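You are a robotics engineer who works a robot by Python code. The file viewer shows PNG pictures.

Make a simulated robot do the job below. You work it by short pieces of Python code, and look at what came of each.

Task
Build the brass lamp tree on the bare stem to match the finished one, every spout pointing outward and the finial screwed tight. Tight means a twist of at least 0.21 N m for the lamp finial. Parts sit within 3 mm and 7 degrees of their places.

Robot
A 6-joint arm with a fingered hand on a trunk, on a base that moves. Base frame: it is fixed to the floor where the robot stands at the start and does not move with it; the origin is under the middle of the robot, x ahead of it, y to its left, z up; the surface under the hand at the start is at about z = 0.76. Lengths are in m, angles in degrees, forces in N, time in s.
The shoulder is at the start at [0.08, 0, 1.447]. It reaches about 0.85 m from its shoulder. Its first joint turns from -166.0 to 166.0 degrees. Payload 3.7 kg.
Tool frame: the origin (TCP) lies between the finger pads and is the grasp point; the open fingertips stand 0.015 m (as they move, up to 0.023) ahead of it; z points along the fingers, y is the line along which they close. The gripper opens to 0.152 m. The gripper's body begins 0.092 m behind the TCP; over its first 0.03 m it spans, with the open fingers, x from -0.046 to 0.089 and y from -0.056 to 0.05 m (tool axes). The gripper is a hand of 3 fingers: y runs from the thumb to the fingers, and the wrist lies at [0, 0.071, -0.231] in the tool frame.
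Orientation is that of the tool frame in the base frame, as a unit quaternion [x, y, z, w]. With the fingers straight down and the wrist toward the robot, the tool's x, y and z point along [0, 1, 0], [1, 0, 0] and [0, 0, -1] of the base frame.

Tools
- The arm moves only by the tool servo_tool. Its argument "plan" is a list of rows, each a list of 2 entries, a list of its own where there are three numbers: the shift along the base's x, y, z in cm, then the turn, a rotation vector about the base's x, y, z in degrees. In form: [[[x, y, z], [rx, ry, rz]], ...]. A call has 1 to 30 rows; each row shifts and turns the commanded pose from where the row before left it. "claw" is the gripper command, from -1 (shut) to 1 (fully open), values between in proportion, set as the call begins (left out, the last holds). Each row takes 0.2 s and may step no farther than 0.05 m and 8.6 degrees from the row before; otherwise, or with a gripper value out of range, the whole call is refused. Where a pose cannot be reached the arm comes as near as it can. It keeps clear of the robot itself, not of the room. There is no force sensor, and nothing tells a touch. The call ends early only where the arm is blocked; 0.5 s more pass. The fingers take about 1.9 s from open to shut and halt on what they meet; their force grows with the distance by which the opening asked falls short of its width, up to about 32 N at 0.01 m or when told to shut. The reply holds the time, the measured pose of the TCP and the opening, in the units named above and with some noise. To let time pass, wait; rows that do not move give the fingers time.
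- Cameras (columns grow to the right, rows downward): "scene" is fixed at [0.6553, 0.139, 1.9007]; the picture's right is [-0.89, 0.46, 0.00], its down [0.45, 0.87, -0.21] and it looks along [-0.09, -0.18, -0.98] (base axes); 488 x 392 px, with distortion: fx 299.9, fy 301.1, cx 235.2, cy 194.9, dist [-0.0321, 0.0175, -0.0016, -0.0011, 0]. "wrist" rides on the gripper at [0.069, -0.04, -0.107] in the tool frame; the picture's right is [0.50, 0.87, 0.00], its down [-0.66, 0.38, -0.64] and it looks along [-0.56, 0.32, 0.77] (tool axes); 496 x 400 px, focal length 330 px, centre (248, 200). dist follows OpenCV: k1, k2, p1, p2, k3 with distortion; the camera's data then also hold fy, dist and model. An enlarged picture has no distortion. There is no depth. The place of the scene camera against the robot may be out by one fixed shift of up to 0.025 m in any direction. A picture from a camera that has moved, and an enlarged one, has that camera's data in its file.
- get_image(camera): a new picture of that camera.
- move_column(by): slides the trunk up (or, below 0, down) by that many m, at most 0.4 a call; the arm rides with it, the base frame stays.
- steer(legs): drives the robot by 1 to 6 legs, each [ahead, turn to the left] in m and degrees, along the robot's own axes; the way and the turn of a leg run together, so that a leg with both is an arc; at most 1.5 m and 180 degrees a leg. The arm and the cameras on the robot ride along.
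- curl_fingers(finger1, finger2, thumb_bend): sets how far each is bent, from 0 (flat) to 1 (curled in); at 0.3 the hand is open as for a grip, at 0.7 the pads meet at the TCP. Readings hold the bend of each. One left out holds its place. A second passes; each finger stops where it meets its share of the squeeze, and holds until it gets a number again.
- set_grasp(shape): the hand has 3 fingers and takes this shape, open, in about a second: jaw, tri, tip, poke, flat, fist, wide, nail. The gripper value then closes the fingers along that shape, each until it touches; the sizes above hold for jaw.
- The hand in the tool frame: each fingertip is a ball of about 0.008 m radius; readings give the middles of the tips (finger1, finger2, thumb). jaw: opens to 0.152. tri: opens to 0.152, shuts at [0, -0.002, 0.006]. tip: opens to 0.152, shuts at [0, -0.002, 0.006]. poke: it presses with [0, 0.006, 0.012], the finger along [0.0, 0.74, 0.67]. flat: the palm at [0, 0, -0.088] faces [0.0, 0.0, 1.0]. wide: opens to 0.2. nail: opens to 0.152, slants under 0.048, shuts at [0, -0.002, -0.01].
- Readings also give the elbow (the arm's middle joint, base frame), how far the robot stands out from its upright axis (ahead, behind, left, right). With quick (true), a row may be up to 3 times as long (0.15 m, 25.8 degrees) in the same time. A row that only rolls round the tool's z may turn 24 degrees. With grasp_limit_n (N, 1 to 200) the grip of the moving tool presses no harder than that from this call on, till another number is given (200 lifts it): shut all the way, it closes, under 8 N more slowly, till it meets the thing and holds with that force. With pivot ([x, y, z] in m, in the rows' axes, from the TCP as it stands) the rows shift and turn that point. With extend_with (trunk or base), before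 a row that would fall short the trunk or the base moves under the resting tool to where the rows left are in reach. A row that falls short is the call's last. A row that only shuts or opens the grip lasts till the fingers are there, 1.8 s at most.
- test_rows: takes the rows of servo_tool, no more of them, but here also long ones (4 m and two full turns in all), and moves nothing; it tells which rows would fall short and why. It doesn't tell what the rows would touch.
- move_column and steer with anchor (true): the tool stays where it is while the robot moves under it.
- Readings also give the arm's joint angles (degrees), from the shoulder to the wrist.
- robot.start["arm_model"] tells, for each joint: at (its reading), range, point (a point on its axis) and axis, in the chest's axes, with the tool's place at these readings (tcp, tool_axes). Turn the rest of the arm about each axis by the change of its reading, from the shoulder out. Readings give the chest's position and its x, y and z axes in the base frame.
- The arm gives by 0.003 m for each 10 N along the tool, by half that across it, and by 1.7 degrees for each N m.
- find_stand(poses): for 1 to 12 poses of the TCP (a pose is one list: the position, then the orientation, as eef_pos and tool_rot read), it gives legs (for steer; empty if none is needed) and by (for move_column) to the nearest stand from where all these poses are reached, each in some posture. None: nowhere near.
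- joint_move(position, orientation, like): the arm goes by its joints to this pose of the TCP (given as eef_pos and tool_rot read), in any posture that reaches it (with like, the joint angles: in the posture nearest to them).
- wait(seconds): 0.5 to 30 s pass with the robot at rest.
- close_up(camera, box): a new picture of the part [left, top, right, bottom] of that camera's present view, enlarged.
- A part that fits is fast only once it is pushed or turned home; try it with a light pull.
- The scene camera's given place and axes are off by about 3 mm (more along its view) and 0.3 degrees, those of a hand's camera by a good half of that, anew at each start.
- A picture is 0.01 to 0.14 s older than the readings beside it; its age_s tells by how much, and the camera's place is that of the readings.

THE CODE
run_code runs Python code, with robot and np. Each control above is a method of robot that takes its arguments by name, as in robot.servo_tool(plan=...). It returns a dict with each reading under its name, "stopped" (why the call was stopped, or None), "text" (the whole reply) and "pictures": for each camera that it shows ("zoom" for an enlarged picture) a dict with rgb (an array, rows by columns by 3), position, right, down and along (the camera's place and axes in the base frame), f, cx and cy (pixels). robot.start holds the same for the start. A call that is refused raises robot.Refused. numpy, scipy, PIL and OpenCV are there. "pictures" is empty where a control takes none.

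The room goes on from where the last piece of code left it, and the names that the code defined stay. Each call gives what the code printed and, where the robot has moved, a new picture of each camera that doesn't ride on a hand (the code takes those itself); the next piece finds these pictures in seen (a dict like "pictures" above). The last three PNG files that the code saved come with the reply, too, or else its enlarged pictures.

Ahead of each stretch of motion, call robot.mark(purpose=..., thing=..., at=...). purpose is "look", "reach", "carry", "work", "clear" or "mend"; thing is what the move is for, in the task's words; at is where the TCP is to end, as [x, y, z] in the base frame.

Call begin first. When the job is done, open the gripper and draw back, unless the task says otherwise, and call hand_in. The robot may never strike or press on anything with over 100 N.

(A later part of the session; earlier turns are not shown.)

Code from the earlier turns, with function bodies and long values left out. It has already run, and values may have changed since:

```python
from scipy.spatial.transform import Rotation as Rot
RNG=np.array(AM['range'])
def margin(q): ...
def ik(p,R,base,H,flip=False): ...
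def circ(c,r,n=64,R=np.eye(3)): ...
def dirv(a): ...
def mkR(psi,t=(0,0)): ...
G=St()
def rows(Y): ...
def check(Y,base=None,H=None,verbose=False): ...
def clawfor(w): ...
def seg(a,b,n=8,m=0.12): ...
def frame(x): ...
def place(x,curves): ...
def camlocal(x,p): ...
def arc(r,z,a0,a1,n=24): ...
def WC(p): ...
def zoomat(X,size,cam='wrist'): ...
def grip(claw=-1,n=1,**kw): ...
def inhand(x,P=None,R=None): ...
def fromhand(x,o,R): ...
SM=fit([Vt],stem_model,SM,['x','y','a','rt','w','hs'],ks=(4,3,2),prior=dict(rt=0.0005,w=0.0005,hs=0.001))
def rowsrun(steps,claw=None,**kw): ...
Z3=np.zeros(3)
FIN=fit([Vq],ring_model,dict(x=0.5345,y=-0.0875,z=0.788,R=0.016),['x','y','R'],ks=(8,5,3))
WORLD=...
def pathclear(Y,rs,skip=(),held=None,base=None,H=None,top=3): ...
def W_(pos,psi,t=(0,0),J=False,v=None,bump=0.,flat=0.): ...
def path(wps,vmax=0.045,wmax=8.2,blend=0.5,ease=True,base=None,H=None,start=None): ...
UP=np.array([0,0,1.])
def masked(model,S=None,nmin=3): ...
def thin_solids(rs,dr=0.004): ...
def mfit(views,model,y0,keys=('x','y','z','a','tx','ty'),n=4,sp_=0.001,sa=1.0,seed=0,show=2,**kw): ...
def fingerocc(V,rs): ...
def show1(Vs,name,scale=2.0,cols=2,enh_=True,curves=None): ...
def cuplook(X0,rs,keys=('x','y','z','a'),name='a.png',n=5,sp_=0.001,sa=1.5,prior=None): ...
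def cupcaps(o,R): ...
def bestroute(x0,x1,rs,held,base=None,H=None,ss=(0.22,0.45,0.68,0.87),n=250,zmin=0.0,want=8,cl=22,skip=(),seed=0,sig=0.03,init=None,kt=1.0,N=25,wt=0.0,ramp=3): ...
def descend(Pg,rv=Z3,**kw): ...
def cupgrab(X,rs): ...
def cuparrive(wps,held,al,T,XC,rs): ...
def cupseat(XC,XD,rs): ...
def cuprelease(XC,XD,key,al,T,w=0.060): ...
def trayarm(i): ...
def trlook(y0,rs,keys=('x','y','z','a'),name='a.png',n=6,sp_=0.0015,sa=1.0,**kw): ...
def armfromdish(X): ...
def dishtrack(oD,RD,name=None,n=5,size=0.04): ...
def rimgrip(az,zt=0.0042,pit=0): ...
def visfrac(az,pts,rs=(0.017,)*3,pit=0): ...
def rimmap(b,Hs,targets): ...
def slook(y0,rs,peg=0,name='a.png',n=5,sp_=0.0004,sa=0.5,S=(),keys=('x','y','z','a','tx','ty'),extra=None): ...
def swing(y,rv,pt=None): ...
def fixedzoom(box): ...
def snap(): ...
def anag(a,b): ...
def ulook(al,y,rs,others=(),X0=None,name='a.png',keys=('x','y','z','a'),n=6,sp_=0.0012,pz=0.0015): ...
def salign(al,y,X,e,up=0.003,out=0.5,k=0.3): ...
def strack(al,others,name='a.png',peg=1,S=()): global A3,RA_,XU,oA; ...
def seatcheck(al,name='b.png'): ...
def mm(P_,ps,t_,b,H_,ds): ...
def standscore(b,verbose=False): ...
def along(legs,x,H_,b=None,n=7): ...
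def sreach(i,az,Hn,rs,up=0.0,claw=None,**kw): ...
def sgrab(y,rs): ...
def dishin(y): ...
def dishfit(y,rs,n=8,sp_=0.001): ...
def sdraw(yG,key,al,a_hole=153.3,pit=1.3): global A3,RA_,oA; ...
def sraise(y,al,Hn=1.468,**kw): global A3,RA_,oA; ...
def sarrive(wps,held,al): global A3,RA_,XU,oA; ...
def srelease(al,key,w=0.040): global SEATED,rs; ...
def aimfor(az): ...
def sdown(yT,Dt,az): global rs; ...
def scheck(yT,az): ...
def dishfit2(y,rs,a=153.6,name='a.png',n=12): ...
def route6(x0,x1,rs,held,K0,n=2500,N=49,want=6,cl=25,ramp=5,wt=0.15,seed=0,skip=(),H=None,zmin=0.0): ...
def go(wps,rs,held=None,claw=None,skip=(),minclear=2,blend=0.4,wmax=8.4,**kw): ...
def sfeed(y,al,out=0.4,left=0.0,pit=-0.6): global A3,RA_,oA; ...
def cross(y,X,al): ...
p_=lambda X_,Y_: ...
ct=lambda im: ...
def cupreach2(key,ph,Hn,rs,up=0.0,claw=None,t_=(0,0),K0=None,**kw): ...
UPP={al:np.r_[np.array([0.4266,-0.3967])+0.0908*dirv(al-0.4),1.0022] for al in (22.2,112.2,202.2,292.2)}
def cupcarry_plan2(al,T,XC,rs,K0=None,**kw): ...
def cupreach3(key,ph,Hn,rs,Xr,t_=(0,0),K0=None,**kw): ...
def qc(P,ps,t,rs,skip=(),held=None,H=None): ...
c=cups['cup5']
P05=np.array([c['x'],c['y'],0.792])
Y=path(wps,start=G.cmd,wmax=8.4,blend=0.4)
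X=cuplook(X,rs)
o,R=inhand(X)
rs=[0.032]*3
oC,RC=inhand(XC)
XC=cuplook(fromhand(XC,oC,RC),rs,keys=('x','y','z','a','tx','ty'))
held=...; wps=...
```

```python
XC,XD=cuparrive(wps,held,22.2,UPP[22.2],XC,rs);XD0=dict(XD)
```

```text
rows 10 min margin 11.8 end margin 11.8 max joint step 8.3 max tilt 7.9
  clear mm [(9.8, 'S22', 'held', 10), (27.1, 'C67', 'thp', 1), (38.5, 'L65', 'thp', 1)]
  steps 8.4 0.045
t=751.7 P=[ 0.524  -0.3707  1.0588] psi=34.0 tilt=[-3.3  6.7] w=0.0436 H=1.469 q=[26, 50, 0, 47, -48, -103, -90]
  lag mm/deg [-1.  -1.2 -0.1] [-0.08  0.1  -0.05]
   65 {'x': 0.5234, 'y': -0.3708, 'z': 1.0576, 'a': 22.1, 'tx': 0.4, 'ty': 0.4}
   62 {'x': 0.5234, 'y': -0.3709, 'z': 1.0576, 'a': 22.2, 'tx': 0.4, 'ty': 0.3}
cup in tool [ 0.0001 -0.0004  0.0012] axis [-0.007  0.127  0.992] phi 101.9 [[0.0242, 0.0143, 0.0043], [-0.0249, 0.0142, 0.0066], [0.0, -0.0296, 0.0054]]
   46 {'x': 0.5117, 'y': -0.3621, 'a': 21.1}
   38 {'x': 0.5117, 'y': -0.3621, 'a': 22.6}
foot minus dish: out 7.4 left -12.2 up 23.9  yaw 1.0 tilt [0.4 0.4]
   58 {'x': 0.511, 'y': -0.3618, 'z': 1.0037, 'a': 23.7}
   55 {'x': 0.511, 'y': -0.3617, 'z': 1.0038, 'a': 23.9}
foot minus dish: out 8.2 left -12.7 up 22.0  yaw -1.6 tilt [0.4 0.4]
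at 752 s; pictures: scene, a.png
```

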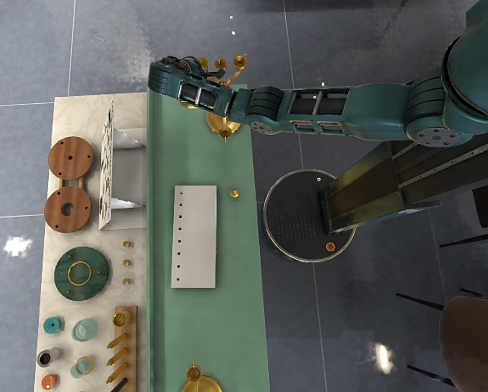

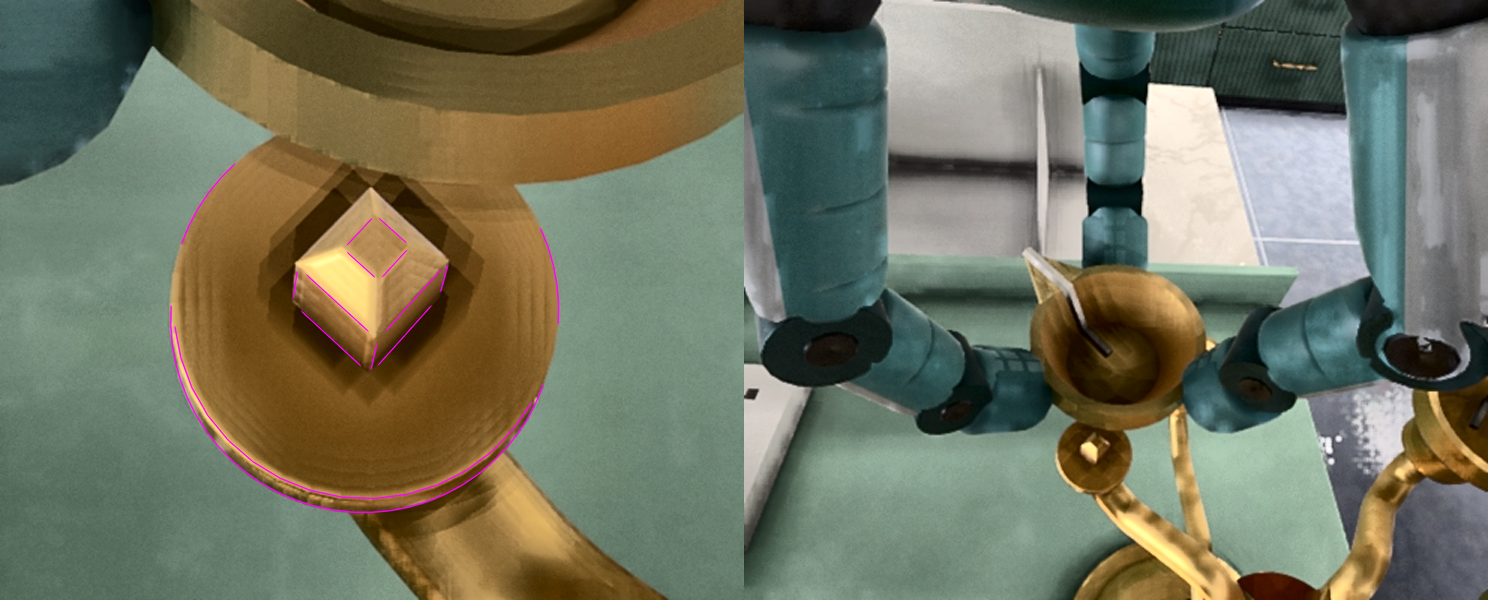

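```python
XD=dict(XD,a=22.7)
XC,XD,okk=cupseat(XC,XD,rs);print(okk)
if okk: Xr=cuprelease(XC,XD,'C22',22.2,UPP[22.2],0.058)
```

```text
t=753.0 P=[ 0.5127 -0.364   1.0498] psi=34.7 tilt=[-3.5  6.7] w=0.0436 H=1.469 q=[26, 46, 0, 54, -48, -104, -92]
  cmd [ 0.5121 -0.3611  1.05   34.4984 -3.7409  6.469 ] lag mm [ 0.3 -2.8 -0. ]
   63 {'x': 0.5121, 'y': -0.3641, 'z': 1.0487, 'a': 22.9, 'tx': 0.4, 'ty': 0.4}
   58 {'x': 0.5121, 'y': -0.3642, 'z': 1.0486, 'a': 22.9, 'tx': 0.4, 'ty': 0.4}
cup in tool [ 0.0002 -0.0004  0.0012] axis [-0.006  0.129  0.992] phi 101.8 [[0.0242, 0.0143, 0.0043], [-0.0249, 0.0142, 0.0066], [0.0, -0.0296, 0.0054]]
   18 {'x': 0.5105, 'y': -0.3625}
   16 {'x': 0.5104, 'y': -0.3625}
foot minus dish: out 0.7 left -1.9 up 13.0  yaw 0.2 tilt [0.4 0.4]
t=754.3 P=[ 0.5118 -0.3625  1.0423] psi=34.1 tilt=[-4.1  6.6] w=0.0439 H=1.469 q=[26, 45, 0, 54, -49, -103, -91]
  cmd [ 0.5105 -0.3595  1.042  34.2885 -3.9558  6.2191] lag mm [ 1.2 -1.9 -0.4]
   66 {'x': 0.5114, 'y': -0.3626, 'z': 1.0411, 'a': 22.4, 'tx': -0.6, 'ty': 0.3}
   64 {'x': 0.5114, 'y': -0.3627, 'z': 1.0411, 'a': 22.4, 'tx': -0.5, 'ty': 0.3}
cup in tool [ 0.0001 -0.0003  0.0012] axis [-0.01   0.124  0.992] phi 101.8 [[0.0242, 0.0143, 0.0043], [-0.0249, 0.0142, 0.0066], [0.0, -0.0296, 0.0054]]
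foot above dish 5.4 moved in hand [-0.   0.1 -0. ]
t=755.7 P=[ 0.512  -0.3594  1.0362] psi=34.1 tilt=[-4.1  6.6] w=0.0439 H=1.469 q=[26, 45, 0, 53, -48, -103, -90]
  cmd [ 0.5105 -0.3595  1.0358 34.2885 -3.9558  6.2191] lag mm [ 1.3 -0.5 -0.2]
   66 {'x': 0.5116, 'y': -0.3595, 'z': 1.035, 'a': 22.4, 'tx': -0.6, 'ty': 0.4}
   64 {'x': 0.5116, 'y': -0.3595, 'z': 1.035, 'a': 22.4, 'tx': -0.6, 'ty': 0.4}
cup in tool [ 0.0001 -0.0003  0.0012] axis [-0.01   0.122  0.992] phi 101.7 [[0.0242, 0.0143, 0.0043], [-0.0249, 0.0142, 0.0066], [0.0, -0.0296, 0.0054]]
foot above dish -0.7
True
t=756.9 P=[ 0.5103 -0.3601  1.0364] psi=34.1 tilt=[-4.1  6.6] w=0.058 H=1.469 q=[26, 45, 0, 54, -48, -103, -90]
tips [[0.0326, 0.0189, 0.0061], [-0.0316, 0.0181, 0.0059], [0.0001, -0.0366, 0.0059]] bend [0.55, 0.55, 0.54]
   87 {'x': 0.5106, 'y': -0.3608, 'z': 1.0322, 'a': 22.6, 'tx': -0.5, 'ty': 0.8}
   87 {'x': 0.5106, 'y': -0.3608, 'z': 1.0322, 'a': 22.5, 'tx': -0.4, 'ty': 0.8}
cup in tool [-0.0007  0.0004  0.0042] axis [-0.004  0.119  0.993] phi 101.6 [[0.0326, 0.0189, 0.0061], [-0.0316, 0.0181, 0.0059], [0.0001, -0.0366, 0.0059]]
rim above dish 28.5 tilt [-0.5  0.8] yaw 0.4
at 757 s; pictures: scene, a.png, b.png
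```

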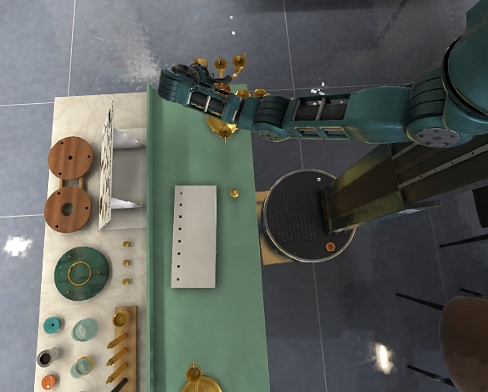

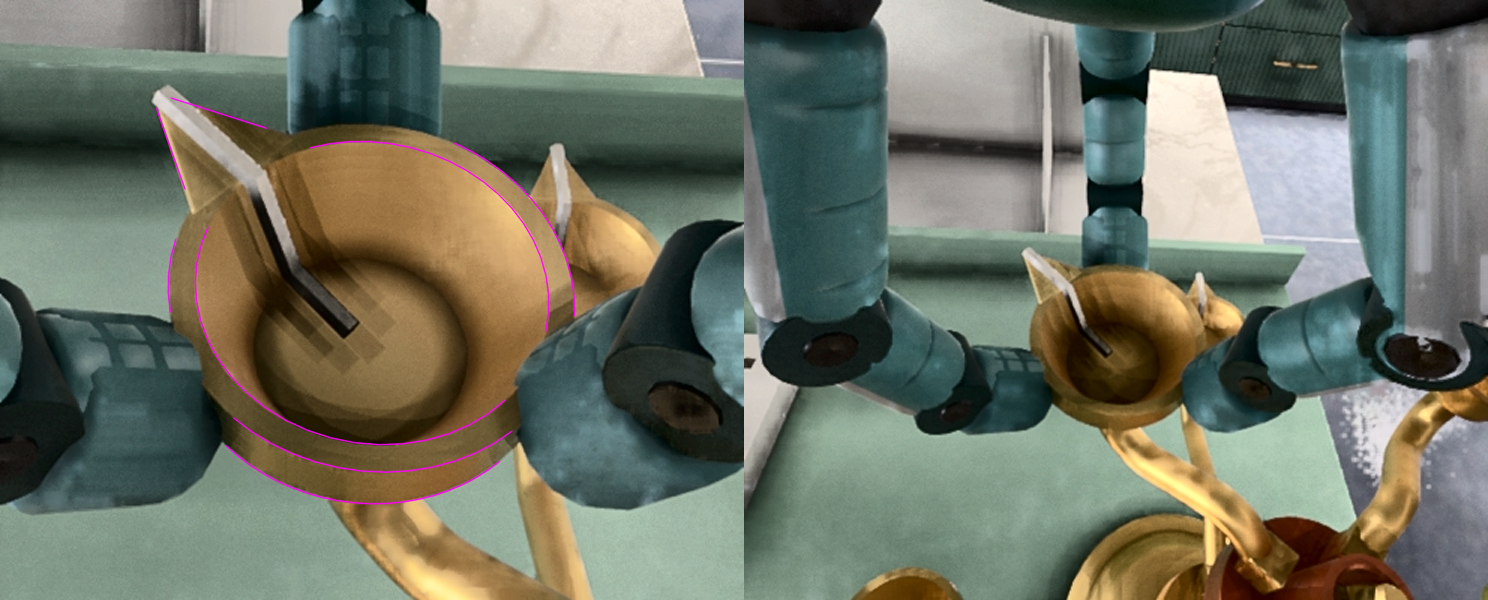

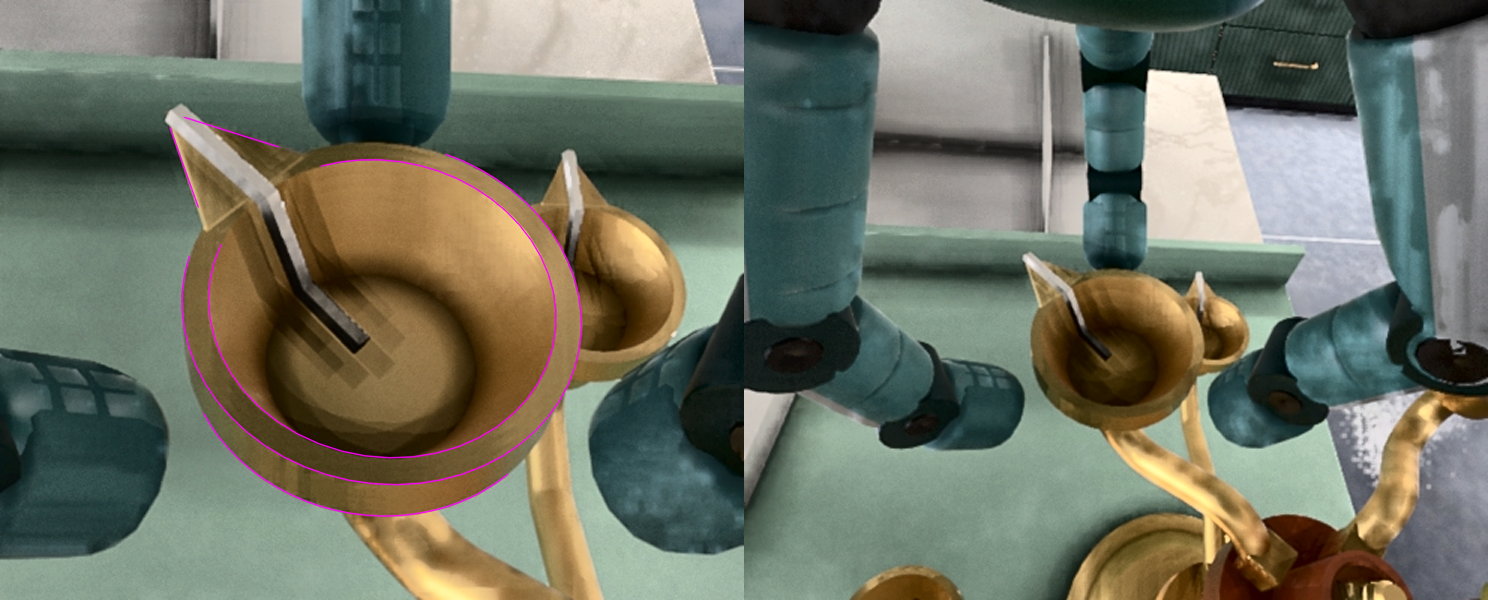

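```python
am=robot.start['arm_model'];print(am)
ST=np.array([0.4266,-0.3967,0]);print(G.base,G.H,SM)
def strokes(base,H,z=1.04,mn=3,t=(0,0)):
    ps=np.arange(-180,180,5);Qs=[ik(ST+UP*z,mkR(p,t),base,H) for p in ps];ok=np.array([margin(q)>=mn for q in Qs]);out=[]
    brk=[not(ok[i] and ok[i-1] and np.abs(Qs[i]-Qs[i-1]).max()<40) for i in range(len(ps))]
    for i in range(len(ps)):
        if ok[i] and brk[i]:
            j=i
            while not brk[(j+1)%len(ps)]: j+=1
            out.append((int(ps[i]),int(ps[i]+5*(j-i))))
    return out
for H in (1.30,1.35,1.40,1.447,1.469,1.5,1.55,1.6): print(H,strokes(G.base,H))
show1([zoomat(np.array([0.25,0.05,0.0]),0.9,'scene')],'a.png',curves=[[]],scale=1.5)
```

```text
{'at': [16.13, 48.53, 0.0, 28.21, -11.38, -115.17, -17.38], 'range': [[-164.0, 164.0], [-66.0, 124.0], [0.0, 0.0], [2.0, 147.0], [-164.0, 164.0], [-115.0, 55.0], [-172.0, 172.0]], 'point': [[0.0799, 0.0001, 0.0983], [0.0799, 0.0001, 0.0001], [0.1536, -0.0212, -0.0677], [0.3479, -0.0774, -0.1997], [0.4185, -0.0978, -0.253], [0.5849, -0.146, -0.2938], [0.5399, -0.146, -0.3474]], 'axis': [[0.0, -0.0001, -1.0], [-0.2778, -0.9606, 0.0], [0.0, 0.0, 0.0], [-0.2778, -0.9606, 0.0], [0.935, -0.2704, -0.2293], [-0.2289, -0.9543, 0.192], [-0.6427, 0.0, -0.7661]], 'slides': [False, False, False, False, False, False, False], 'tcp': [0.5142, -0.146, -0.5244], 'tool_axes': [[0.0, 1.0, -0.0001], [1.0, 0.0, 0.0001], [0.0001, -0.0001, -1.0]]}
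(0.1535, 0.1055, np.float64(-20.290503271199153)) 1.4694 {'x': np.float64(0.4268827580460482), 'y': np.float64(-0.39779797659818905), 'z': np.float64(1.015308623522199), 'a': np.float64(-22.667578001898846), 'rt': np.float64(0.0029745848183071826), 'w': np.float64(0.01213885958995197), 'hs': np.float64(0.015883902719931065)}
1.3 [(60, 95), (130, 165)]
1.35 [(45, 95), (130, 180)]
1.4 [(30, 100), (125, 195)]
1.447 [(20, 100), (125, 210)]
1.469 [(10, 100), (125, 215)]
1.5 [(-15, 100), (125, 240)]
1.55 [(10, 100), (125, 215)]
1.6 [(35, 105), (120, 195)]
at 757 s; pictures: a.png
```

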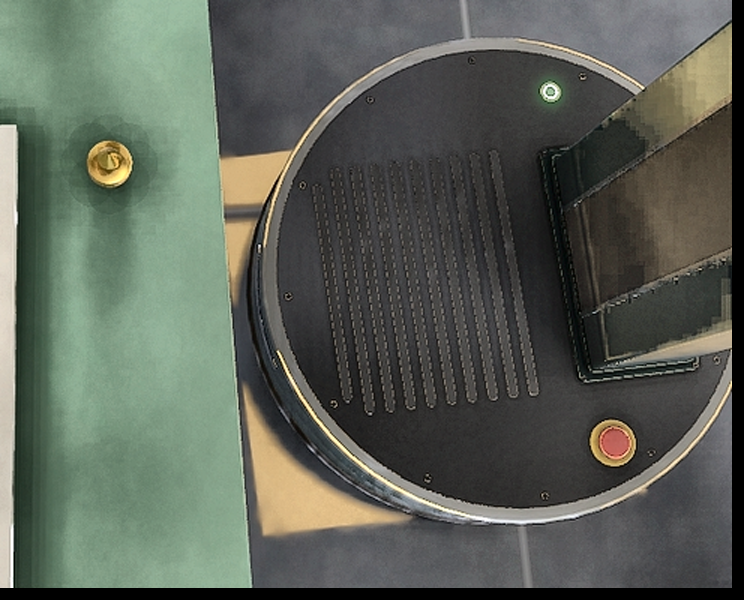

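```python
print(RNG)
def B_(u,v,hd=-20.3): 
    p=u*dirv(-23.3)[:2]+v*dirv(66.7)[:2];return (p[0],p[1],hd)
print(B_(0.099,0.158))
for u,v in ((0.099,0.158),(0.099,0.10),(0.099,0.05),(0.099,0.0),(0.099,-0.05),(0.099,-0.1),(0.099,-0.2),(0.06,-0.05),(0.06,-0.2)):
    print(u,v,[(H,strokes(B_(u,v),H,mn=2)) for H in (1.45,1.49,1.52,1.55,1.58,1.62)])
```

```text
[[-164.  164.]
 [ -66.  124.]
 [   0.    0.]
 [   2.  147.]
 [-164.  164.]
 [-115.   55.]
 [-172.  172.]]
(np.float64(0.15342238115791412), np.float64(0.10595552349847424), -20.3)
0.099 0.158 [(1.45, [(15, 100), (125, 210)]), (1.49, [(-20, 100), (125, 245)]), (1.52, [(-5, 100), (125, 230)]), (1.55, [(10, 105), (125, 215)]), (1.58, [(25, 105), (120, 200)]), (1.62, [(45, 105), (120, 180)])]
0.099 0.1 [(1.45, [(30, 105), (130, 205)]), (1.49, [(20, 105), (130, 215)]), (1.52, [(10, 105), (130, 225)]), (1.55, [(-30, 105), (130, 265)]), (1.58, [(-5, 110), (130, 245)]), (1.62, [(20, 110), (125, 220)])]
0.099 0.05 [(1.45, [(45, 110), (135, 200)]), (1.49, [(35, 110), (135, 210)]), (1.52, [(25, 110), (135, 220)]), (1.55, [(15, 110), (135, 230)]), (1.58, [(-10, 115), (135, 255)]), (1.62, [(-5, 115), (130, 250)])]
0.099 0.0 [(1.45, [(55, 115), (140, 200)]), (1.49, [(45, 115), (140, 215)]), (1.52, [(35, 115), (140, 220)]), (1.55, [(25, 120), (140, 230)]), (1.58, [(15, 120), (140, 245)]), (1.62, [(140, 480)])]
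0.099 -0.05 [(1.45, [(65, 120), (150, 205)]), (1.49, [(55, 120), (145, 215)]), (1.52, [(45, 125), (145, 225)]), (1.55, [(35, 125), (145, 230)]), (1.58, [(25, 125), (145, 245)]), (1.62, [(5, 125), (145, 265)])]
0.099 -0.1 [(1.45, [(75, 130), (155, 210)]), (1.49, [(65, 130), (155, 220)]), (1.52, [(55, 130), (155, 230)]), (1.55, [(45, 130), (150, 235)]), (1.58, [(35, 130), (150, 245)]), (1.62, [(20, 130), (150, 265)])]
0.099 -0.2 [(1.45, [(90, 145), (170, 220)]), (1.49, [(80, 145), (170, 235)]), (1.52, [(70, 145), (170, 240)]), (1.55, [(65, 145), (165, 250)]), (1.58, [(55, 145), (165, 260)]), (1.62, [(40, 145), (165, 275)])]
0.06 -0.05 [(1.45, [(60, 125), (150, 215)]), (1.49, [(50, 125), (150, 225)]), (1.52, [(40, 125), (150, 235)]), (1.55, [(30, 125), (145, 245)]), (1.58, [(15, 125), (145, 260)]), (1.62, [(-10, 125), (145, 280)])]
0.06 -0.2 [(1.45, [(85, 145), (170, 230)]), (1.49, [(75, 145), (170, 240)]), (1.52, [(65, 145), (170, 250)]), (1.55, [(55, 145), (165, 255)]), (1.58, [(45, 145), (165, 265)]), (1.62, [(15, 145), (165, 295)])]
at 757 s; pictures: none, as the robot has not moved
```

```python
def Rl(ps,be): return mkR(ps)@Rot.from_euler('x',be,degrees=True).as_matrix()
print([ (be,(Rl(0,be)@np.array([0,0.071,-0.231])).round(3)) for be in (-10,10)])
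def strokes2(base,H,be,z=1.04,mn=3):
    ps=np.arange(-180,180,5);Qs=[ik(ST+UP*z,Rl(p,be),base,H) for p in ps];ok=np.array([margin(q)>=mn for q in Qs]);out=[]
    brk=[not(ok[i] and ok[i-1] and np.abs(Qs[i]-Qs[i-1]).max()<40) for i in range(len(ps))]
    for i in range(len(ps)):
        if ok[i] and brk[i]:
            j=i
            while not brk[(j+1)%len(ps)]: j+=1
            out.append((int(ps[i]),int(ps[i]+5*(j-i))))
    return out
for be in (0,-3,-5,-7,-10,-13):
    print(be,[(H,strokes2(G.base,H,be)) for H in (1.40,1.44,1.469,1.49,1.51,1.53,1.56)])
for be,H in ((0,1.5),(-5,1.49),(-7,1.49),(-10,1.469)):
    print(be,H)
    for p in range(130,480,40):
        q=ik(ST+UP*1.04,Rl(p,be),G.base,H);print('  ',p,None if q is None else q.round(0))
```

```text
[(-10, array([0.03, 0.  , 0.24])), (10, array([0.11 , 0.   , 0.215]))]
0 [(1.4, [(30, 100), (125, 195)]), (1.44, [(20, 100), (125, 205)]), (1.469, [(10, 100), (125, 215)]), (1.49, [(-20, 100), (125, 245)]), (1.51, [(-10, 100), (125, 235)]), (1.53, [(0, 100), (125, 225)]), (1.56, [(15, 100), (125, 210)])]
-3 [(1.4, [(30, 100), (125, 195)]), (1.44, [(20, 100), (125, 205)]), (1.469, [(10, 100), (125, 215)]), (1.49, [(0, 100), (125, 225)]), (1.51, [(-25, 100), (125, 250)]), (1.53, [(-10, 100), (125, 235)]), (1.56, [(5, 100), (125, 220)])]
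-5 [(1.4, [(35, 100), (130, 190)]), (1.44, [(20, 100), (125, 205)]), (1.469, [(10, 100), (125, 215)]), (1.49, [(0, 100), (125, 225)]), (1.51, [(-40, 100), (125, 265)]), (1.53, [(-20, 100), (125, 245)]), (1.56, [(0, 100), (125, 225)])]
-7 [(1.4, [(35, 100), (130, 190)]), (1.44, [(20, 100), (125, 205)]), (1.469, [(10, 100), (125, 215)]), (1.49, [(0, 100), (125, 225)]), (1.51, [(-15, 100), (125, 240)]), (1.53, [(-35, 100), (125, 260)]), (1.56, [(-5, 100), (125, 230)])]
-10 [(1.4, [(35, 100), (130, 190)]), (1.44, [(20, 100), (125, 205)]), (1.469, [(10, 100), (125, 215)]), (1.49, [(0, 100), (125, 225)]), (1.51, [(-10, 100), (125, 235)]), (1.53, [(-35, 100), (125, 260)]), (1.56, [(-25, 100), (125, 255)])]
-13 [(1.4, [(35, 100), (130, 190)]), (1.44, [(20, 100), (125, 205)]), (1.469, [(10, 100), (125, 215)]), (1.49, [(0, 100), (125, 225)]), (1.51, [(-10, 100), (125, 235)]), (1.53, [(-25, 100), (125, 255)]), (1.56, [(125, 460)])]
0 1.5
   130 [ 50.  28.   0.  82.  13. -72. 160.]
   170 [ 54.  34.   0.  72.  36. -86. 119.]
   210 [  55.   44.    0.   51.   40. -104.   82.]
   250 None
   290 None
   330 None
   370 [  40.   46.    0.   47.  -39. -106.  -77.]
   410 [  40.   35.    0.   70.  -37.  -89. -114.]
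   450 [  44.   28.    0.   82.  -17.  -73. -154.]
-5 1.49
   130 [ 49.  32.   0.  79.  11. -77. 162.]
   170 [ 52.  36.   0.  71.  31. -89. 122.]
   210 [  53.   43.    0.   57.   35. -105.   85.]
   250 [  51.   52.    0.   39.   24. -117.   45.]
   290 [  47.   58.    0.   26.    2. -119.    3.]
   330 [  44.   53.    0.   37.  -21. -118.  -40.]
   370 [  42.   44.    0.   54.  -35. -107.  -80.]
   410 [  42.   37.    0.   69.  -32.  -91. -117.]
   450 [  45.   32.    0.   78.  -14.  -78. -156.]
-7 1.49
   130 [ 49.  33.   0.  76.  10. -78. 162.]
   170 [ 51.  37.   0.  70.  29. -89. 123.]
   210 [  52.   43.    0.   58.   34. -105.   86.]
   250 [  50.   50.    0.   44.   23. -118.   46.]
   290 [  47.   53.    0.   36.    2. -123.    3.]
   330 [  44.   50.    0.   43.  -21. -119.  -41.]
   370 [  43.   44.    0.   56.  -33. -107.  -81.]
   410 [  43.   37.    0.   68.  -30.  -91. -118.]
   450 [  45.   33.    0.   76.  -13.  -79. -156.]
-10 1.469
   130 [ 48.  36.   0.  76.   9. -83. 163.]
   170 [ 50.  39.   0.  71.  26. -93. 125.]
   210 [  50.   43.    0.   63.   31. -109.   89.]
   250 [  49.   47.    0.   55.   23. -123.   49.]
   290 [  47.   49.    0.   51.    2. -129.    3.]
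   330 [  45.   47.    0.   54.  -21. -125.  -44.]
   370 [  44.   43.    0.   62.  -31. -111.  -84.]
   410 [  44.   39.    0.   70.  -27.  -95. -120.]
   450 [  46.   36.    0.   75.  -12.  -84. -158.]
at 757 s; pictures: none, as the robot has not moved
```

```python
print(robot.start['text'][:1800]);print({k:v for k,v in G.last.items() if k not in('text','pictures','arm_model')})
def worst(base,H,be,z=1.045):
    sh_=np.array(base[:2])+0.08*dirv(base[2])[:2];a=np.degrees(np.arctan2(*(ST[:2]-sh_)[::-1]))
    return min(margin(ik(ST+UP*z,Rl(a+d,be),base,H)) for d in (0,20,40,60,80,120,150))
for u,v,hd in ((0.099,0.158,-20.3),(0.099,0.158,-70),(0.099,0.08,-20.3),(0.099,0.0,-20.3),(0.099,-0.08,-20.3)):
    for be in (0,-5,-8,-10,-13):
        b=B_(u,v,hd);r_=sorted([(round(worst(b,H,be),1),round(H,3)) for H in np.arange(1.5,1.76,0.01)])[::-1][:3];print(u,v,hd,be,r_)
```

```text
clock: 0.0
eef_pos: [0.5155, -0.1469, 0.9225]
tool_rot: [0.707, 0.707, 0.0, 0.0]
width: 0.1522
shape: jaw
bend: [0.3, 0.3, 0.3]
fingertips: [[0.0731, 0.0418, 0.0064], [-0.073, 0.0422, 0.006], [-0.0002, -0.0841, 0.0059]]
joint angles: [16.1, 48.5, 0.0, 28.2, -11.4, -115.2, -17.4]
elbow: [0.3485, -0.0778, 1.2456]
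trunk travel left (down, up): [-0.808, 0.032]
robot x, y, heading: [0.0019, 0.0027, -0.1]
stands out: [0.643, 0.268, 0.304, 0.304]
chest position: [-0.0002, 0.0007, 1.4483]
chest axes: [[1.0, 0.0, 0.0], [0.0, 1.0, 0.0001], [0.0, -0.0001, 1.0]]
{'stopped': None, 'clock': 756.9, 'eef_pos': [0.5097, -0.3596, 1.0359], 'tool_rot': [0.468, 0.881, -0.059, -0.034], 'width': 0.058, 'shape': 'jaw', 'bend': [0.55, 0.55, 0.54], 'fingertips': [[0.0326, 0.0189, 0.0061], [-0.0316, 0.0181, 0.0059], [0.0001, -0.0366, 0.0059]], 'joint angles': [26.0, 44.8, 0.0, 53.5, -48.4, -102.9, -90.0], 'elbow': [0.4128, -0.1143, 1.2517], "joints allow a turn about the tool's z of": [30.0, -80.0], 'trunk travel left (down, up)': [-0.83, 0.01], 'robot x, y, heading': [0.156, 0.1064, -20.3], 'stands out': [0.615, 0.268, 0.304, 0.378], 'chest position': [0.1535, 0.1055, 1.4694], 'chest axes': [[0.938, -0.3468, -0.0001], [0.3468, 0.938, 0.0001], [0.0, -0.0002, 1.0]]}
0.099 0.158 -20.3 0 [(-99, np.float64(1.75)), (-99, np.float64(1.74)), (-99, np.float64(1.73))]
0.099 0.158 -20.3 -5 [(np.float64(-1.7), np.float64(1.5)), (-99, np.float64(1.75)), (-99, np.float64(1.74))]
0.099 0.158 -20.3 -8 [(np.float64(3.9), np.float64(1.53)), (np.float64(-0.6), np.float64(1.52)), (np.float64(-4.1), np.float64(1.51))]
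0.099 0.158 -20.3 -10 [(np.float64(7.6), np.float64(1.55)), (np.float64(3.5), np.float64(1.54)), (np.float64(-0.2), np.float64(1.53))]
0.099 0.158 -20.3 -13 [(np.float64(10.9), np.float64(1.57)), (np.float64(6.5), np.float64(1.56)), (np.float64(3.1), np.float64(1.55))]
0.099 0.158 -70 0 [(np.float64(-6.1), np.float64(1.5)), (-99, np.float64(1.75)), (-99, np.float64(1.74))]
0.099 0.158 -70 -5 [(np.float64(4.0), np.float64(1.55)), (np.float64(-0.5), np.float64(1.54)), (np.float64(-4.4), np.float64(1.53))]
0.099 0.158 -70 -8 [(np.float64(6.7), np.float64(1.57)), (np.float64(2.1), np.float64(1.56)), (np.float64(-1.4), np.float64(1.55))]
0.099 0.158 -70 -10 [(np.float64(7.8), np.float64(1.59)), (np.float64(7.3), np.float64(1.58)), (np.float64(3.3), np.float64(1.57))]
0.099 0.158 -70 -13 [(np.float64(11.5), np.float64(1.6)), (np.float64(10.0), np.float64(1.61)), (np.float64(7.6), np.float64(1.59))]
0.099 0.08 -20.3 0 [(np.float64(-0.9), np.float64(1.56)), (np.float64(-5.0), np.float64(1.55)), (np.float64(-8.6), np.float64(1.54))]
0.099 0.08 -20.3 -5 [(np.float64(8.2), np.float64(1.6)), (np.float64(3.3), np.float64(1.59)), (np.float64(-0.6), np.float64(1.58))]
0.099 0.08 -20.3 -8 [(np.float64(10.5), np.float64(1.62)), (np.float64(7.6), np.float64(1.61)), (np.float64(3.7), np.float64(1.6))]
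0.099 0.08 -20.3 -10 [(np.float64(13.8), np.float64(1.63)), (np.float64(9.5), np.float64(1.62)), (np.float64(5.8), np.float64(1.61))]
0.099 0.08 -20.3 -13 [(np.float64(15.0), np.float64(1.64)), (np.float64(12.3), np.float64(1.65)), (np.float64(11.1), np.float64(1.63))]
0.099 0.0 -20.3 0 [(np.float64(7.1), np.float64(1.63)), (np.float64(2.3), np.float64(1.62)), (np.float64(-1.9), np.float64(1.61))]
0.099 0.0 -20.3 -5 [(np.float64(10.3), np.float64(1.66)), (np.float64(9.3), np.float64(1.65)), (np.float64(5.1), np.float64(1.64))]
0.099 0.0 -20.3 -8 [(np.float64(15.4), np.float64(1.67)), (np.float64(10.9), np.float64(1.66)), (np.float64(7.2), np.float64(1.65))]
0.099 0.0 -20.3 -10 [(np.float64(18.1), np.float64(1.68)), (np.float64(13.7), np.float64(1.67)), (np.float64(10.0), np.float64(1.66))]
0.099 0.0 -20.3 -13 [(np.float64(20.5), np.float64(1.69)), (np.float64(16.4), np.float64(1.68)), (np.float64(13.6), np.float64(1.7))]
0.099 -0.08 -20.3 0 [(np.float64(7.6), np.float64(1.67)), (np.float64(6.7), np.float64(1.66)), (np.float64(2.3), np.float64(1.65))]
0.099 -0.08 -20.3 -5 [(np.float64(15.5), np.float64(1.69)), (np.float64(10.7), np.float64(1.68)), (np.float64(6.9), np.float64(1.67))]
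0.099 -0.08 -20.3 -8 [(np.float64(17.5), np.float64(1.7)), (np.float64(13.2), np.float64(1.69)), (np.float64(12.0), np.float64(1.71))]
0.099 -0.08 -20.3 -10 [(np.float64(20.7), np.float64(1.71)), (np.float64(16.5), np.float64(1.7)), (np.float64(12.9), np.float64(1.69))]
0.099 -0.08 -20.3 -13 [(np.float64(23.1), np.float64(1.72)), (np.float64(19.9), np.float64(1.71)), (np.float64(16.3), np.float64(1.7))]
at 757 s; pictures: none, as the robot has not moved
```

```python
def span(base,H,be=0,z=1.045,mn=2,e=10):
    def mg(q):
        if q is None: return -99
        m=np.minimum(q-RNG[:,0],RNG[:,1]-q);m[2]=999;m[3]=min(m[3],q[3]-e);return m.min()
    out=[]
    for p0 in (60,165):
        a=b=p0
        while mg(ik(ST+UP*z,Rl(a-1,be),base,H))>=mn and a>p0-400: a-=1
        while mg(ik(ST+UP*z,Rl(b+1,be),base,H))>=mn and b<p0+400: b+=1
        out.append((a,b,b-a))
    return out
for H in (1.4694,1.478):
    for hd in (-20.3,-15,-10,-5,0,5,10):
        print(H,hd,[(be,span((G.base[0],G.base[1],hd),H,be)[0]) for be in (0,-4,-8,-12)])
Pf=np.array([FIN['x'],FIN['y'],0.793])
for ps in (20,40,60,80,100,120): 
    q=ik(Pf,mkR(ps),G.base,G.H);print(ps,round(margin(q)),None if q is None else q.round(0),qc(Pf,ps,(0,0),[0.032]*3,('finial',)))
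```

```text
1.4694 -20.3 [(0, (6, 103, 97)), (-4, (7, 102, 95)), (-8, (7, 102, 95)), (-12, (7, 102, 95))]
1.4694 -15 [(0, (2, 102, 100)), (-4, (3, 102, 99)), (-8, (4, 102, 98)), (-12, (4, 101, 97))]
1.4694 -10 [(0, (-8, 102, 110)), (-4, (-2, 102, 104)), (-8, (0, 101, 101)), (-12, (0, 101, 101))]
1.4694 -5 [(0, (-13, 102, 115)), (-4, (-10, 101, 111)), (-8, (-5, 101, 106)), (-12, (-4, 101, 105))]
1.4694 0 [(0, (-7, 101, 108)), (-4, (-22, 101, 123)), (-8, (-13, 101, 114)), (-12, (-10, 101, 111))]
1.4694 5 [(0, (-1, 101, 102)), (-4, (-12, 101, 113)), (-8, (-39, 101, 140)), (-12, (-17, 101, 118))]
1.4694 10 [(0, (5, 101, 96)), (-4, (-4, 101, 105)), (-8, (-21, 101, 122)), (-12, (-29, 101, 130))]
1.478 -20.3 [(0, (2, 103, 101)), (-4, (3, 103, 100)), (-8, (4, 102, 98)), (-12, (3, 102, 99))]
1.478 -15 [(0, (-5, 102, 107)), (-4, (-1, 102, 103)), (-8, (0, 102, 102)), (-12, (0, 102, 102))]
1.478 -10 [(0, (-16, 102, 118)), (-4, (-8, 102, 110)), (-8, (-5, 101, 106)), (-12, (-4, 101, 105))]
1.478 -5 [(0, (-10, 102, 112)), (-4, (-27, 101, 128)), (-8, (-11, 101, 112)), (-12, (-9, 101, 110))]
1.478 0 [(0, (-4, 102, 106)), (-4, (-17, 101, 118)), (-8, (-24, 101, 125)), (-12, (-15, 101, 116))]
1.478 5 [(0, (2, 101, 99)), (-4, (-9, 101, 110)), (-8, (-30, 101, 131)), (-12, (-24, 101, 125))]
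1.478 10 [(0, (7, 101, 94)), (-4, (-1, 101, 102)), (-8, (-16, 101, 117)), (-12, (-52, 101, 153))]
20 19 [  0.  28.   0.  33. -25. -93. -35.] (250.6, 'wall', 'f2p')
40 26 [ -2.  22.   0.  44. -33. -89. -51.] (248.4, 'wall', 'f2p')
60 33 [ -3.  16.   0.  53. -39. -82. -67.] (253.0, 'wall', 'f2p')
80 43 [ -4.  11.   0.  61. -42. -72. -83.] (263.9, 'wall', 'f2p')
100 53 [  -2.    6.    0.   67.  -41.  -59. -100.] (274.0, 'wall', 'thp')
120 49 [   1.    2.    0.   71.  -34.  -46. -123.] (259.5, 'wall', 'thp')
at 757 s; pictures: none, as the robot has not moved
```

```python
rs=[0.037]*3;PF0=np.array([FIN['x'],FIN['y'],0.793])
o_=inhand(Xr)[0];sh=G.R@np.r_[(o_[:2]-[0,0.0012])*0.8,0];ax=-G.R[:,2];x0=G.cmd.copy();x0[:3]+=sh+(UP*0.6+ax*0.4)*0.028
x1=np.r_[PF0+UP*0.045,100,0,0]
w_=bestroute(x0,x1,rs,None,n=600,cl=30,want=8,kt=0.5,wt=0.15,N=37,ramp=3)
wps=[W_(G.cmd[:3]+sh+ax*0.006,x0[3],x0[4:],v=0.012),W_(x0[:3],x0[3],x0[4:],v=0.02)]+w_
Y=path(wps,start=G.cmd,wmax=8.4,blend=0.4);check(Y);pathclear(Y[3:],rs,top=5);print(Y.round(3));print(robot.test_rows(plan=rows(Y))['text'].split('\n')[0])
```

```text
route margin 8.0 clear 25.8 length 0.397 turn 66 lean share 0.49 ['u 0.0665 v 0.1034 z 1.0868', 'u 0.0462 v 0.1442 z 1.0666', 'u 0.0329 v 0.2108 z 0.9907', 'u 0.0049 v 0.2812 z 0.9010']
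rows 14 min margin 8.1 end margin 47.3 max joint step 8.3 max tilt 7.4
  clear mm [(24.2, 'finial', 'f1t', 11), (29.4, 'C22', 'tht', 3), (40.9, 'C67', 'thd', 7), (55.0, 'S22', 'tht', 3), (76.6, 'L65', 'thd', 7)]
[[  0.511  -0.36    1.036  34.289  -3.956   6.219]
 [  0.511  -0.36    1.041  34.29   -3.956   6.219]
 [  0.512  -0.359   1.059  34.85   -3.94    6.171]
 [  0.522  -0.347   1.079  41.263  -3.742   5.612]
 [  0.527  -0.329   1.085  49.089  -3.455   4.908]
 [  0.527  -0.308   1.08   56.909  -3.11    4.181]
 [  0.526  -0.283   1.065  64.722  -2.702   3.436]
 [  0.532  -0.255   1.037  71.97   -2.268   2.733]
 [  0.538  -0.228   1.005  77.56   -1.891   2.187]
 [  0.54   -0.201   0.973  82.536  -1.526   1.699]
 [  0.541  -0.174   0.94   86.888  -1.181   1.273]
 [  0.541  -0.147   0.908  91.011  -0.833   0.87 ]
 [  0.54   -0.12    0.876  95.142  -0.463   0.468]
 [  0.538  -0.098   0.851  98.393  -0.157   0.154]
 [  0.536  -0.087   0.838 100.001  -0.002  -0.001]]
every row is in reach
at 757 s; pictures: scene
```

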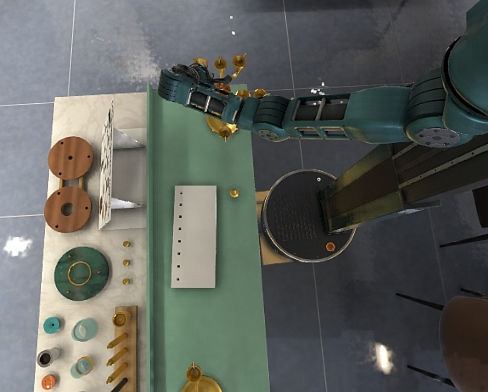

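```python
robot.mark(purpose='reach',thing='finial',at=[float(v) for v in PF0])
go(wps,rs,minclear=-3)
def fin_model(x,p):
    """origin: centre of the finial's foot; neck Rn to hn, band Rb from h0 to h1, tip at ht"""
    xv=dict(x,**x['vis']) if 'vis' in x else x;c=camlocal(xv,p);az=np.degrees(np.arctan2(c[1],c[0]));D=np.linalg.norm(c[:2])
    b=np.degrees(np.arccos(x['Rb']/D));bn=np.degrees(np.arccos(x['Rn']/D))
    cs=[arc(x['Rb'],x['h1'],az-150,az+150,50),arc(x['Rb'],x['h0'],az-b+3,az+b-3,40),arc(x['Rn'],0,az-bn+25,az+bn-25,30)]
    for sg in (1,-1):
        e=x['Rb']*dirv(az+sg*b);cs+=[seg([*e,x['h0']],[*e,x['h1']],8)]
        e=dirv(az+sg*90);cs+=[seg([*e*(x['rt']+(x['rf']-x['rt'])*0.1),x['ht']-(x['ht']-x['hf'])*0.1],[*e*(x['rt']+(x['rf']-x['rt'])*0.6),x['ht']-(x['ht']-x['hf'])*0.6],10)]
    return place(x,cs)
XF=dict(x=FIN['x'],y=FIN['y'],z=0.759,a=0,tx=0,ty=0,Rb=0.0163,Rn=0.0123,h0=0.021,h1=0.034,ht=0.063,hf=0.048,rf=0.0068,rt=0.001)
Zf=zoomat(np.array([XF['x'],XF['y'],0.79]),0.075)
show1([Zf,WC(G.W)],'a.png',curves=[fin_model(XF,Zf),[]],scale=1.5)
```

```text
rows 14 min margin 8.1 end margin 47.3 max joint step 8.3 max tilt 7.4
  clear mm [(2.8, 'C22', 'f2t', 1), (24.2, 'finial', 'f1t', 14), (26.8, 'S22', 'f2t', 1)]
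  steps 8.4 0.045
t=760.2 P=[ 0.533  -0.0858  0.8397] psi=100.3 tilt=[0.2 0.2] w=0.0584 H=1.469 q=[-2, 3, 0, 82, -38, -68, -109]
  lag mm/deg [-2.8  1.6  0.8] [0.17 0.13 0.27]
at 760 s; pictures: scene, a.png
```

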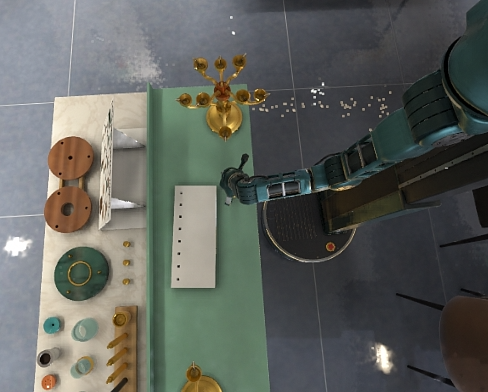

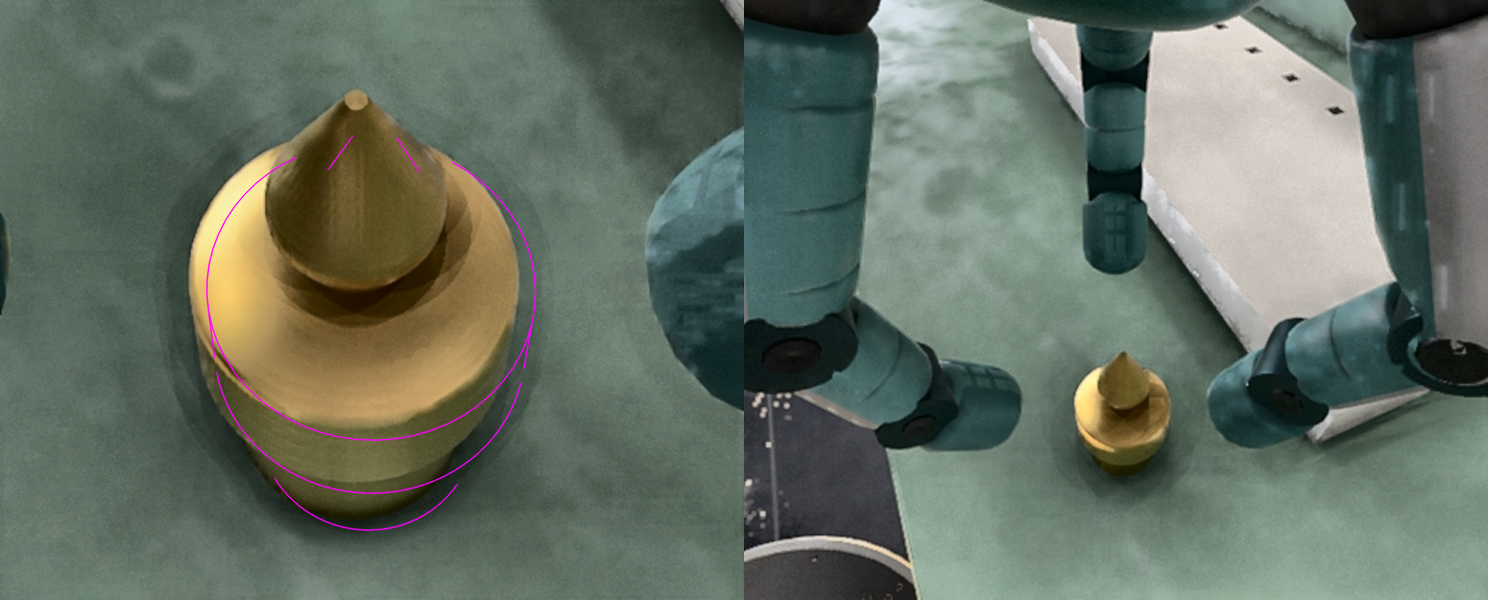

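```python
def fin_model(x,p):
    """origin: centre of the finial's foot; neck Rn, band Rb from h0 to h1, flame rf at hf, tip rt at ht"""
    xv=dict(x,**x['vis']) if 'vis' in x else x;c=camlocal(xv,p);az=np.degrees(np.arctan2(c[1],c[0]));D=np.linalg.norm(c[:2])
    b=np.degrees(np.arccos(x['Rb']/D));bn=np.degrees(np.arccos(x['Rn']/D))
    cs=[arc(x['Rb'],x['h1'],az-140,az+140,50),arc(x['Rb'],x['h0'],az-b+12,az+b-12,40),arc(x['Rn'],0,az-bn+x.get('cut',35),az+bn-x.get('cut',35),30)]
    if x.get('flame',1): cs+=[circ((0,0,x['ht']),x['rt'],14),arc(x['rf'],x['hf'],az-95,az+95,26)]
    return place(x,cs)
Zf=zoomat(np.array([XF['x'],XF['y'],0.792]),0.062)
X=mfit([Zf],fin_model,dict(XF,flame=0),keys=('x','y'),n=6,sp_=0.001,ks=(24,16,10,6,4,3,2))
X=mfit([Zf],fin_model,X,keys=('x','y','h0','h1','Rb'),n=4,sp_=0.0002,ks=(6,4,3,2))
X=mfit([Zf],fin_model,dict(X,flame=1,ht=0.0645,rf=0.0082,hf=0.048),keys=('ht','rt','rf','hf'),n=12,sp_=0.0006,ks=(16,10,6,4,3,2));print(X)
show1([Zf],'a.png',curves=[fin_model(X,Zf)],scale=2)
```

```text
55 {'x': 0.5357, 'y': -0.0852}
   54 {'x': 0.5357, 'y': -0.0852}
   53 {'x': 0.5357, 'y': -0.0852, 'h0': 0.021, 'h1': 0.034, 'Rb': 0.0163}
   38 {'x': 0.5356, 'y': -0.0852, 'h0': 0.0205, 'h1': 0.034, 'Rb': 0.0161}
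   61 {'ht': 0.0646, 'rt': 0.0009, 'rf': 0.0086, 'hf': 0.0481}
   61 {'ht': 0.0641, 'rt': 0.0009, 'rf': 0.0087, 'hf': 0.0489}
{'x': np.float64(0.5356999113098829), 'y': np.float64(-0.08519945760658272), 'z': 0.759, 'a': 0, 'tx': 0, 'ty': 0, 'Rb': np.float64(0.0163), 'Rn': 0.0123, 'h0': np.float64(0.021), 'h1': np.float64(0.034), 'ht': np.float64(0.06457543813265604), 'hf': np.float64(0.048062940070291826), 'rf': np.float64(0.00858425359026597), 'rt': np.float64(0.0009207370820252189), 'flame': 1, 'sc': 60.970943136559676}
at 760 s; pictures: a.png
```

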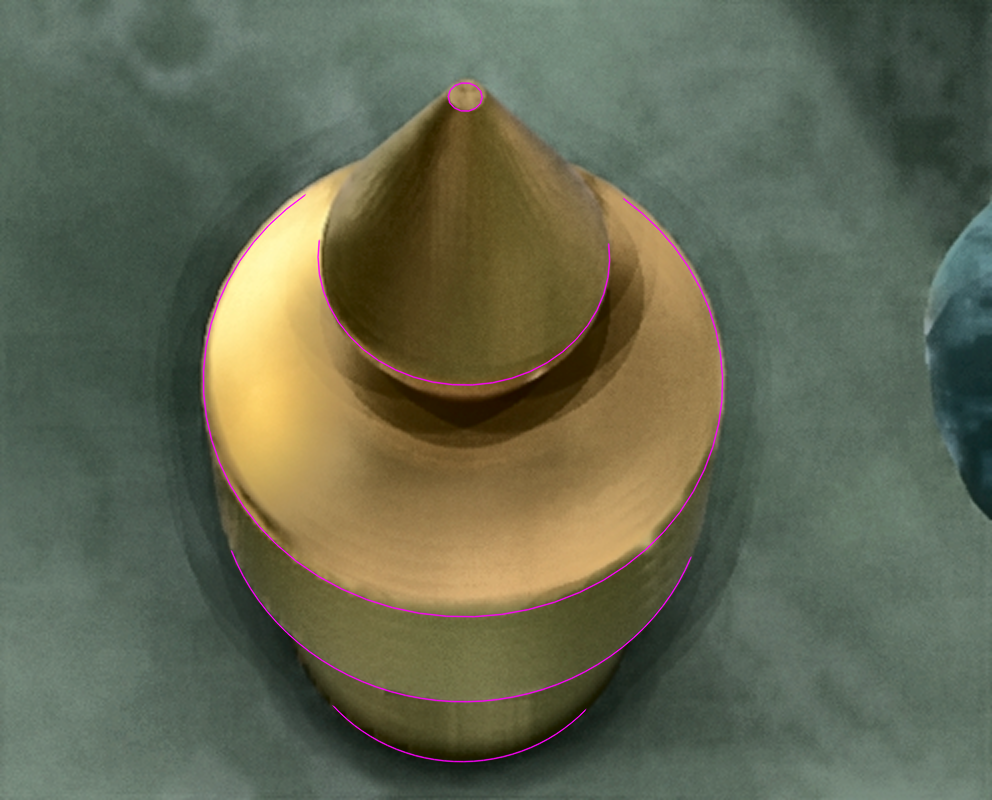

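```python
XF=dict(X,rf=0.0085,hf=0.0478)
def finlook(X0,rs,keys=('x','y','z'),name='a.png',n=5,prior=None,ks=(14,9,6,4,3,2),extra=None):
    o,R=frame(X0);Z=fingerocc(zoomat(o+R[:,2]*0.031,0.075),rs);m=masked(fin_model,thin_solids(rs,0.005))
    X=mfit([Z],m,X0,keys=keys,n=n,sp_=0.0008,sa=0.5,ks=ks,show=2,**({'prior':prior} if prior else {}))
    o,R=inhand(X);print('band centre in tool',(o+R[:,2]*0.0275).round(4),'foot',o.round(4),'axis',(-R[:,2]).round(3),G.last['fingertips'])
    if name: show1([Z,WC(G.W)],name,curves=[m(X,Z)+(extra(Z) if extra else []),[]],scale=1.5)
    return X
descend(np.array([XF['x'],XF['y'],XF['z']+0.0335]),claw=clawfor(0.046));rs=[0.030]*3
XF=finlook(XF,rs);o,R=inhand(XF);bc=o+R[:,2]*0.0275
if np.linalg.norm(bc[:2])<0.003 and 0.0035<bc[2]<0.008:
    grip(-1,grasp_limit_n=18);rs=[0.025]*3
    XF=finlook(XF,rs,keys=('x','y','z','tx','ty'),name='b.png')
```

```text
t=761.4 P=[ 0.5368 -0.0865  0.7916] psi=100.1 tilt=[0.2 0.1] w=0.0459 H=1.469 q=[-2, 6, 0, 67, -41, -59, -100]
  cmd [  0.5367  -0.0857   0.7918 100.0625   0.0442   0.0937] lag mm [-0.6 -0.8 -0. ]
   59 {'x': 0.5364, 'y': -0.0863, 'z': 0.7595}
   57 {'x': 0.5364, 'y': -0.0863, 'z': 0.7595}
band centre in tool [0.0004 0.0003 0.0046] foot [0.0003 0.0002 0.0321] axis [-0.002 -0.004  1.   ] [[0.0267, 0.015, 0.006], [-0.0269, 0.0159, 0.0057], [0.0005, -0.0311, 0.0061]]
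t=762.8 P=[ 0.5366 -0.0863  0.7911] psi=100.1 tilt=[0.2 0.2] w=0.03 H=1.469 q=[-2, 6, 0, 66, -41, -59, -100]
tips [[0.0176, 0.0099, 0.0067], [-0.0183, 0.0113, 0.0063], [0.0002, -0.0224, 0.0047]] bend [0.64, 0.64, 0.62]
   57 {'x': 0.5363, 'y': -0.0862, 'z': 0.7597, 'tx': -0.0, 'ty': -0.8}
   56 {'x': 0.5363, 'y': -0.0863, 'z': 0.7597, 'tx': -0.1, 'ty': -0.8}
band centre in tool [0.0007 0.0002 0.0039] foot [0.0002 0.     0.0314] axis [-0.016 -0.007  1.   ] [[0.0176, 0.0099, 0.0067], [-0.0183, 0.0113, 0.0063], [0.0002, -0.0224, 0.0047]]
at 763 s; pictures: scene, a.png, b.png
```

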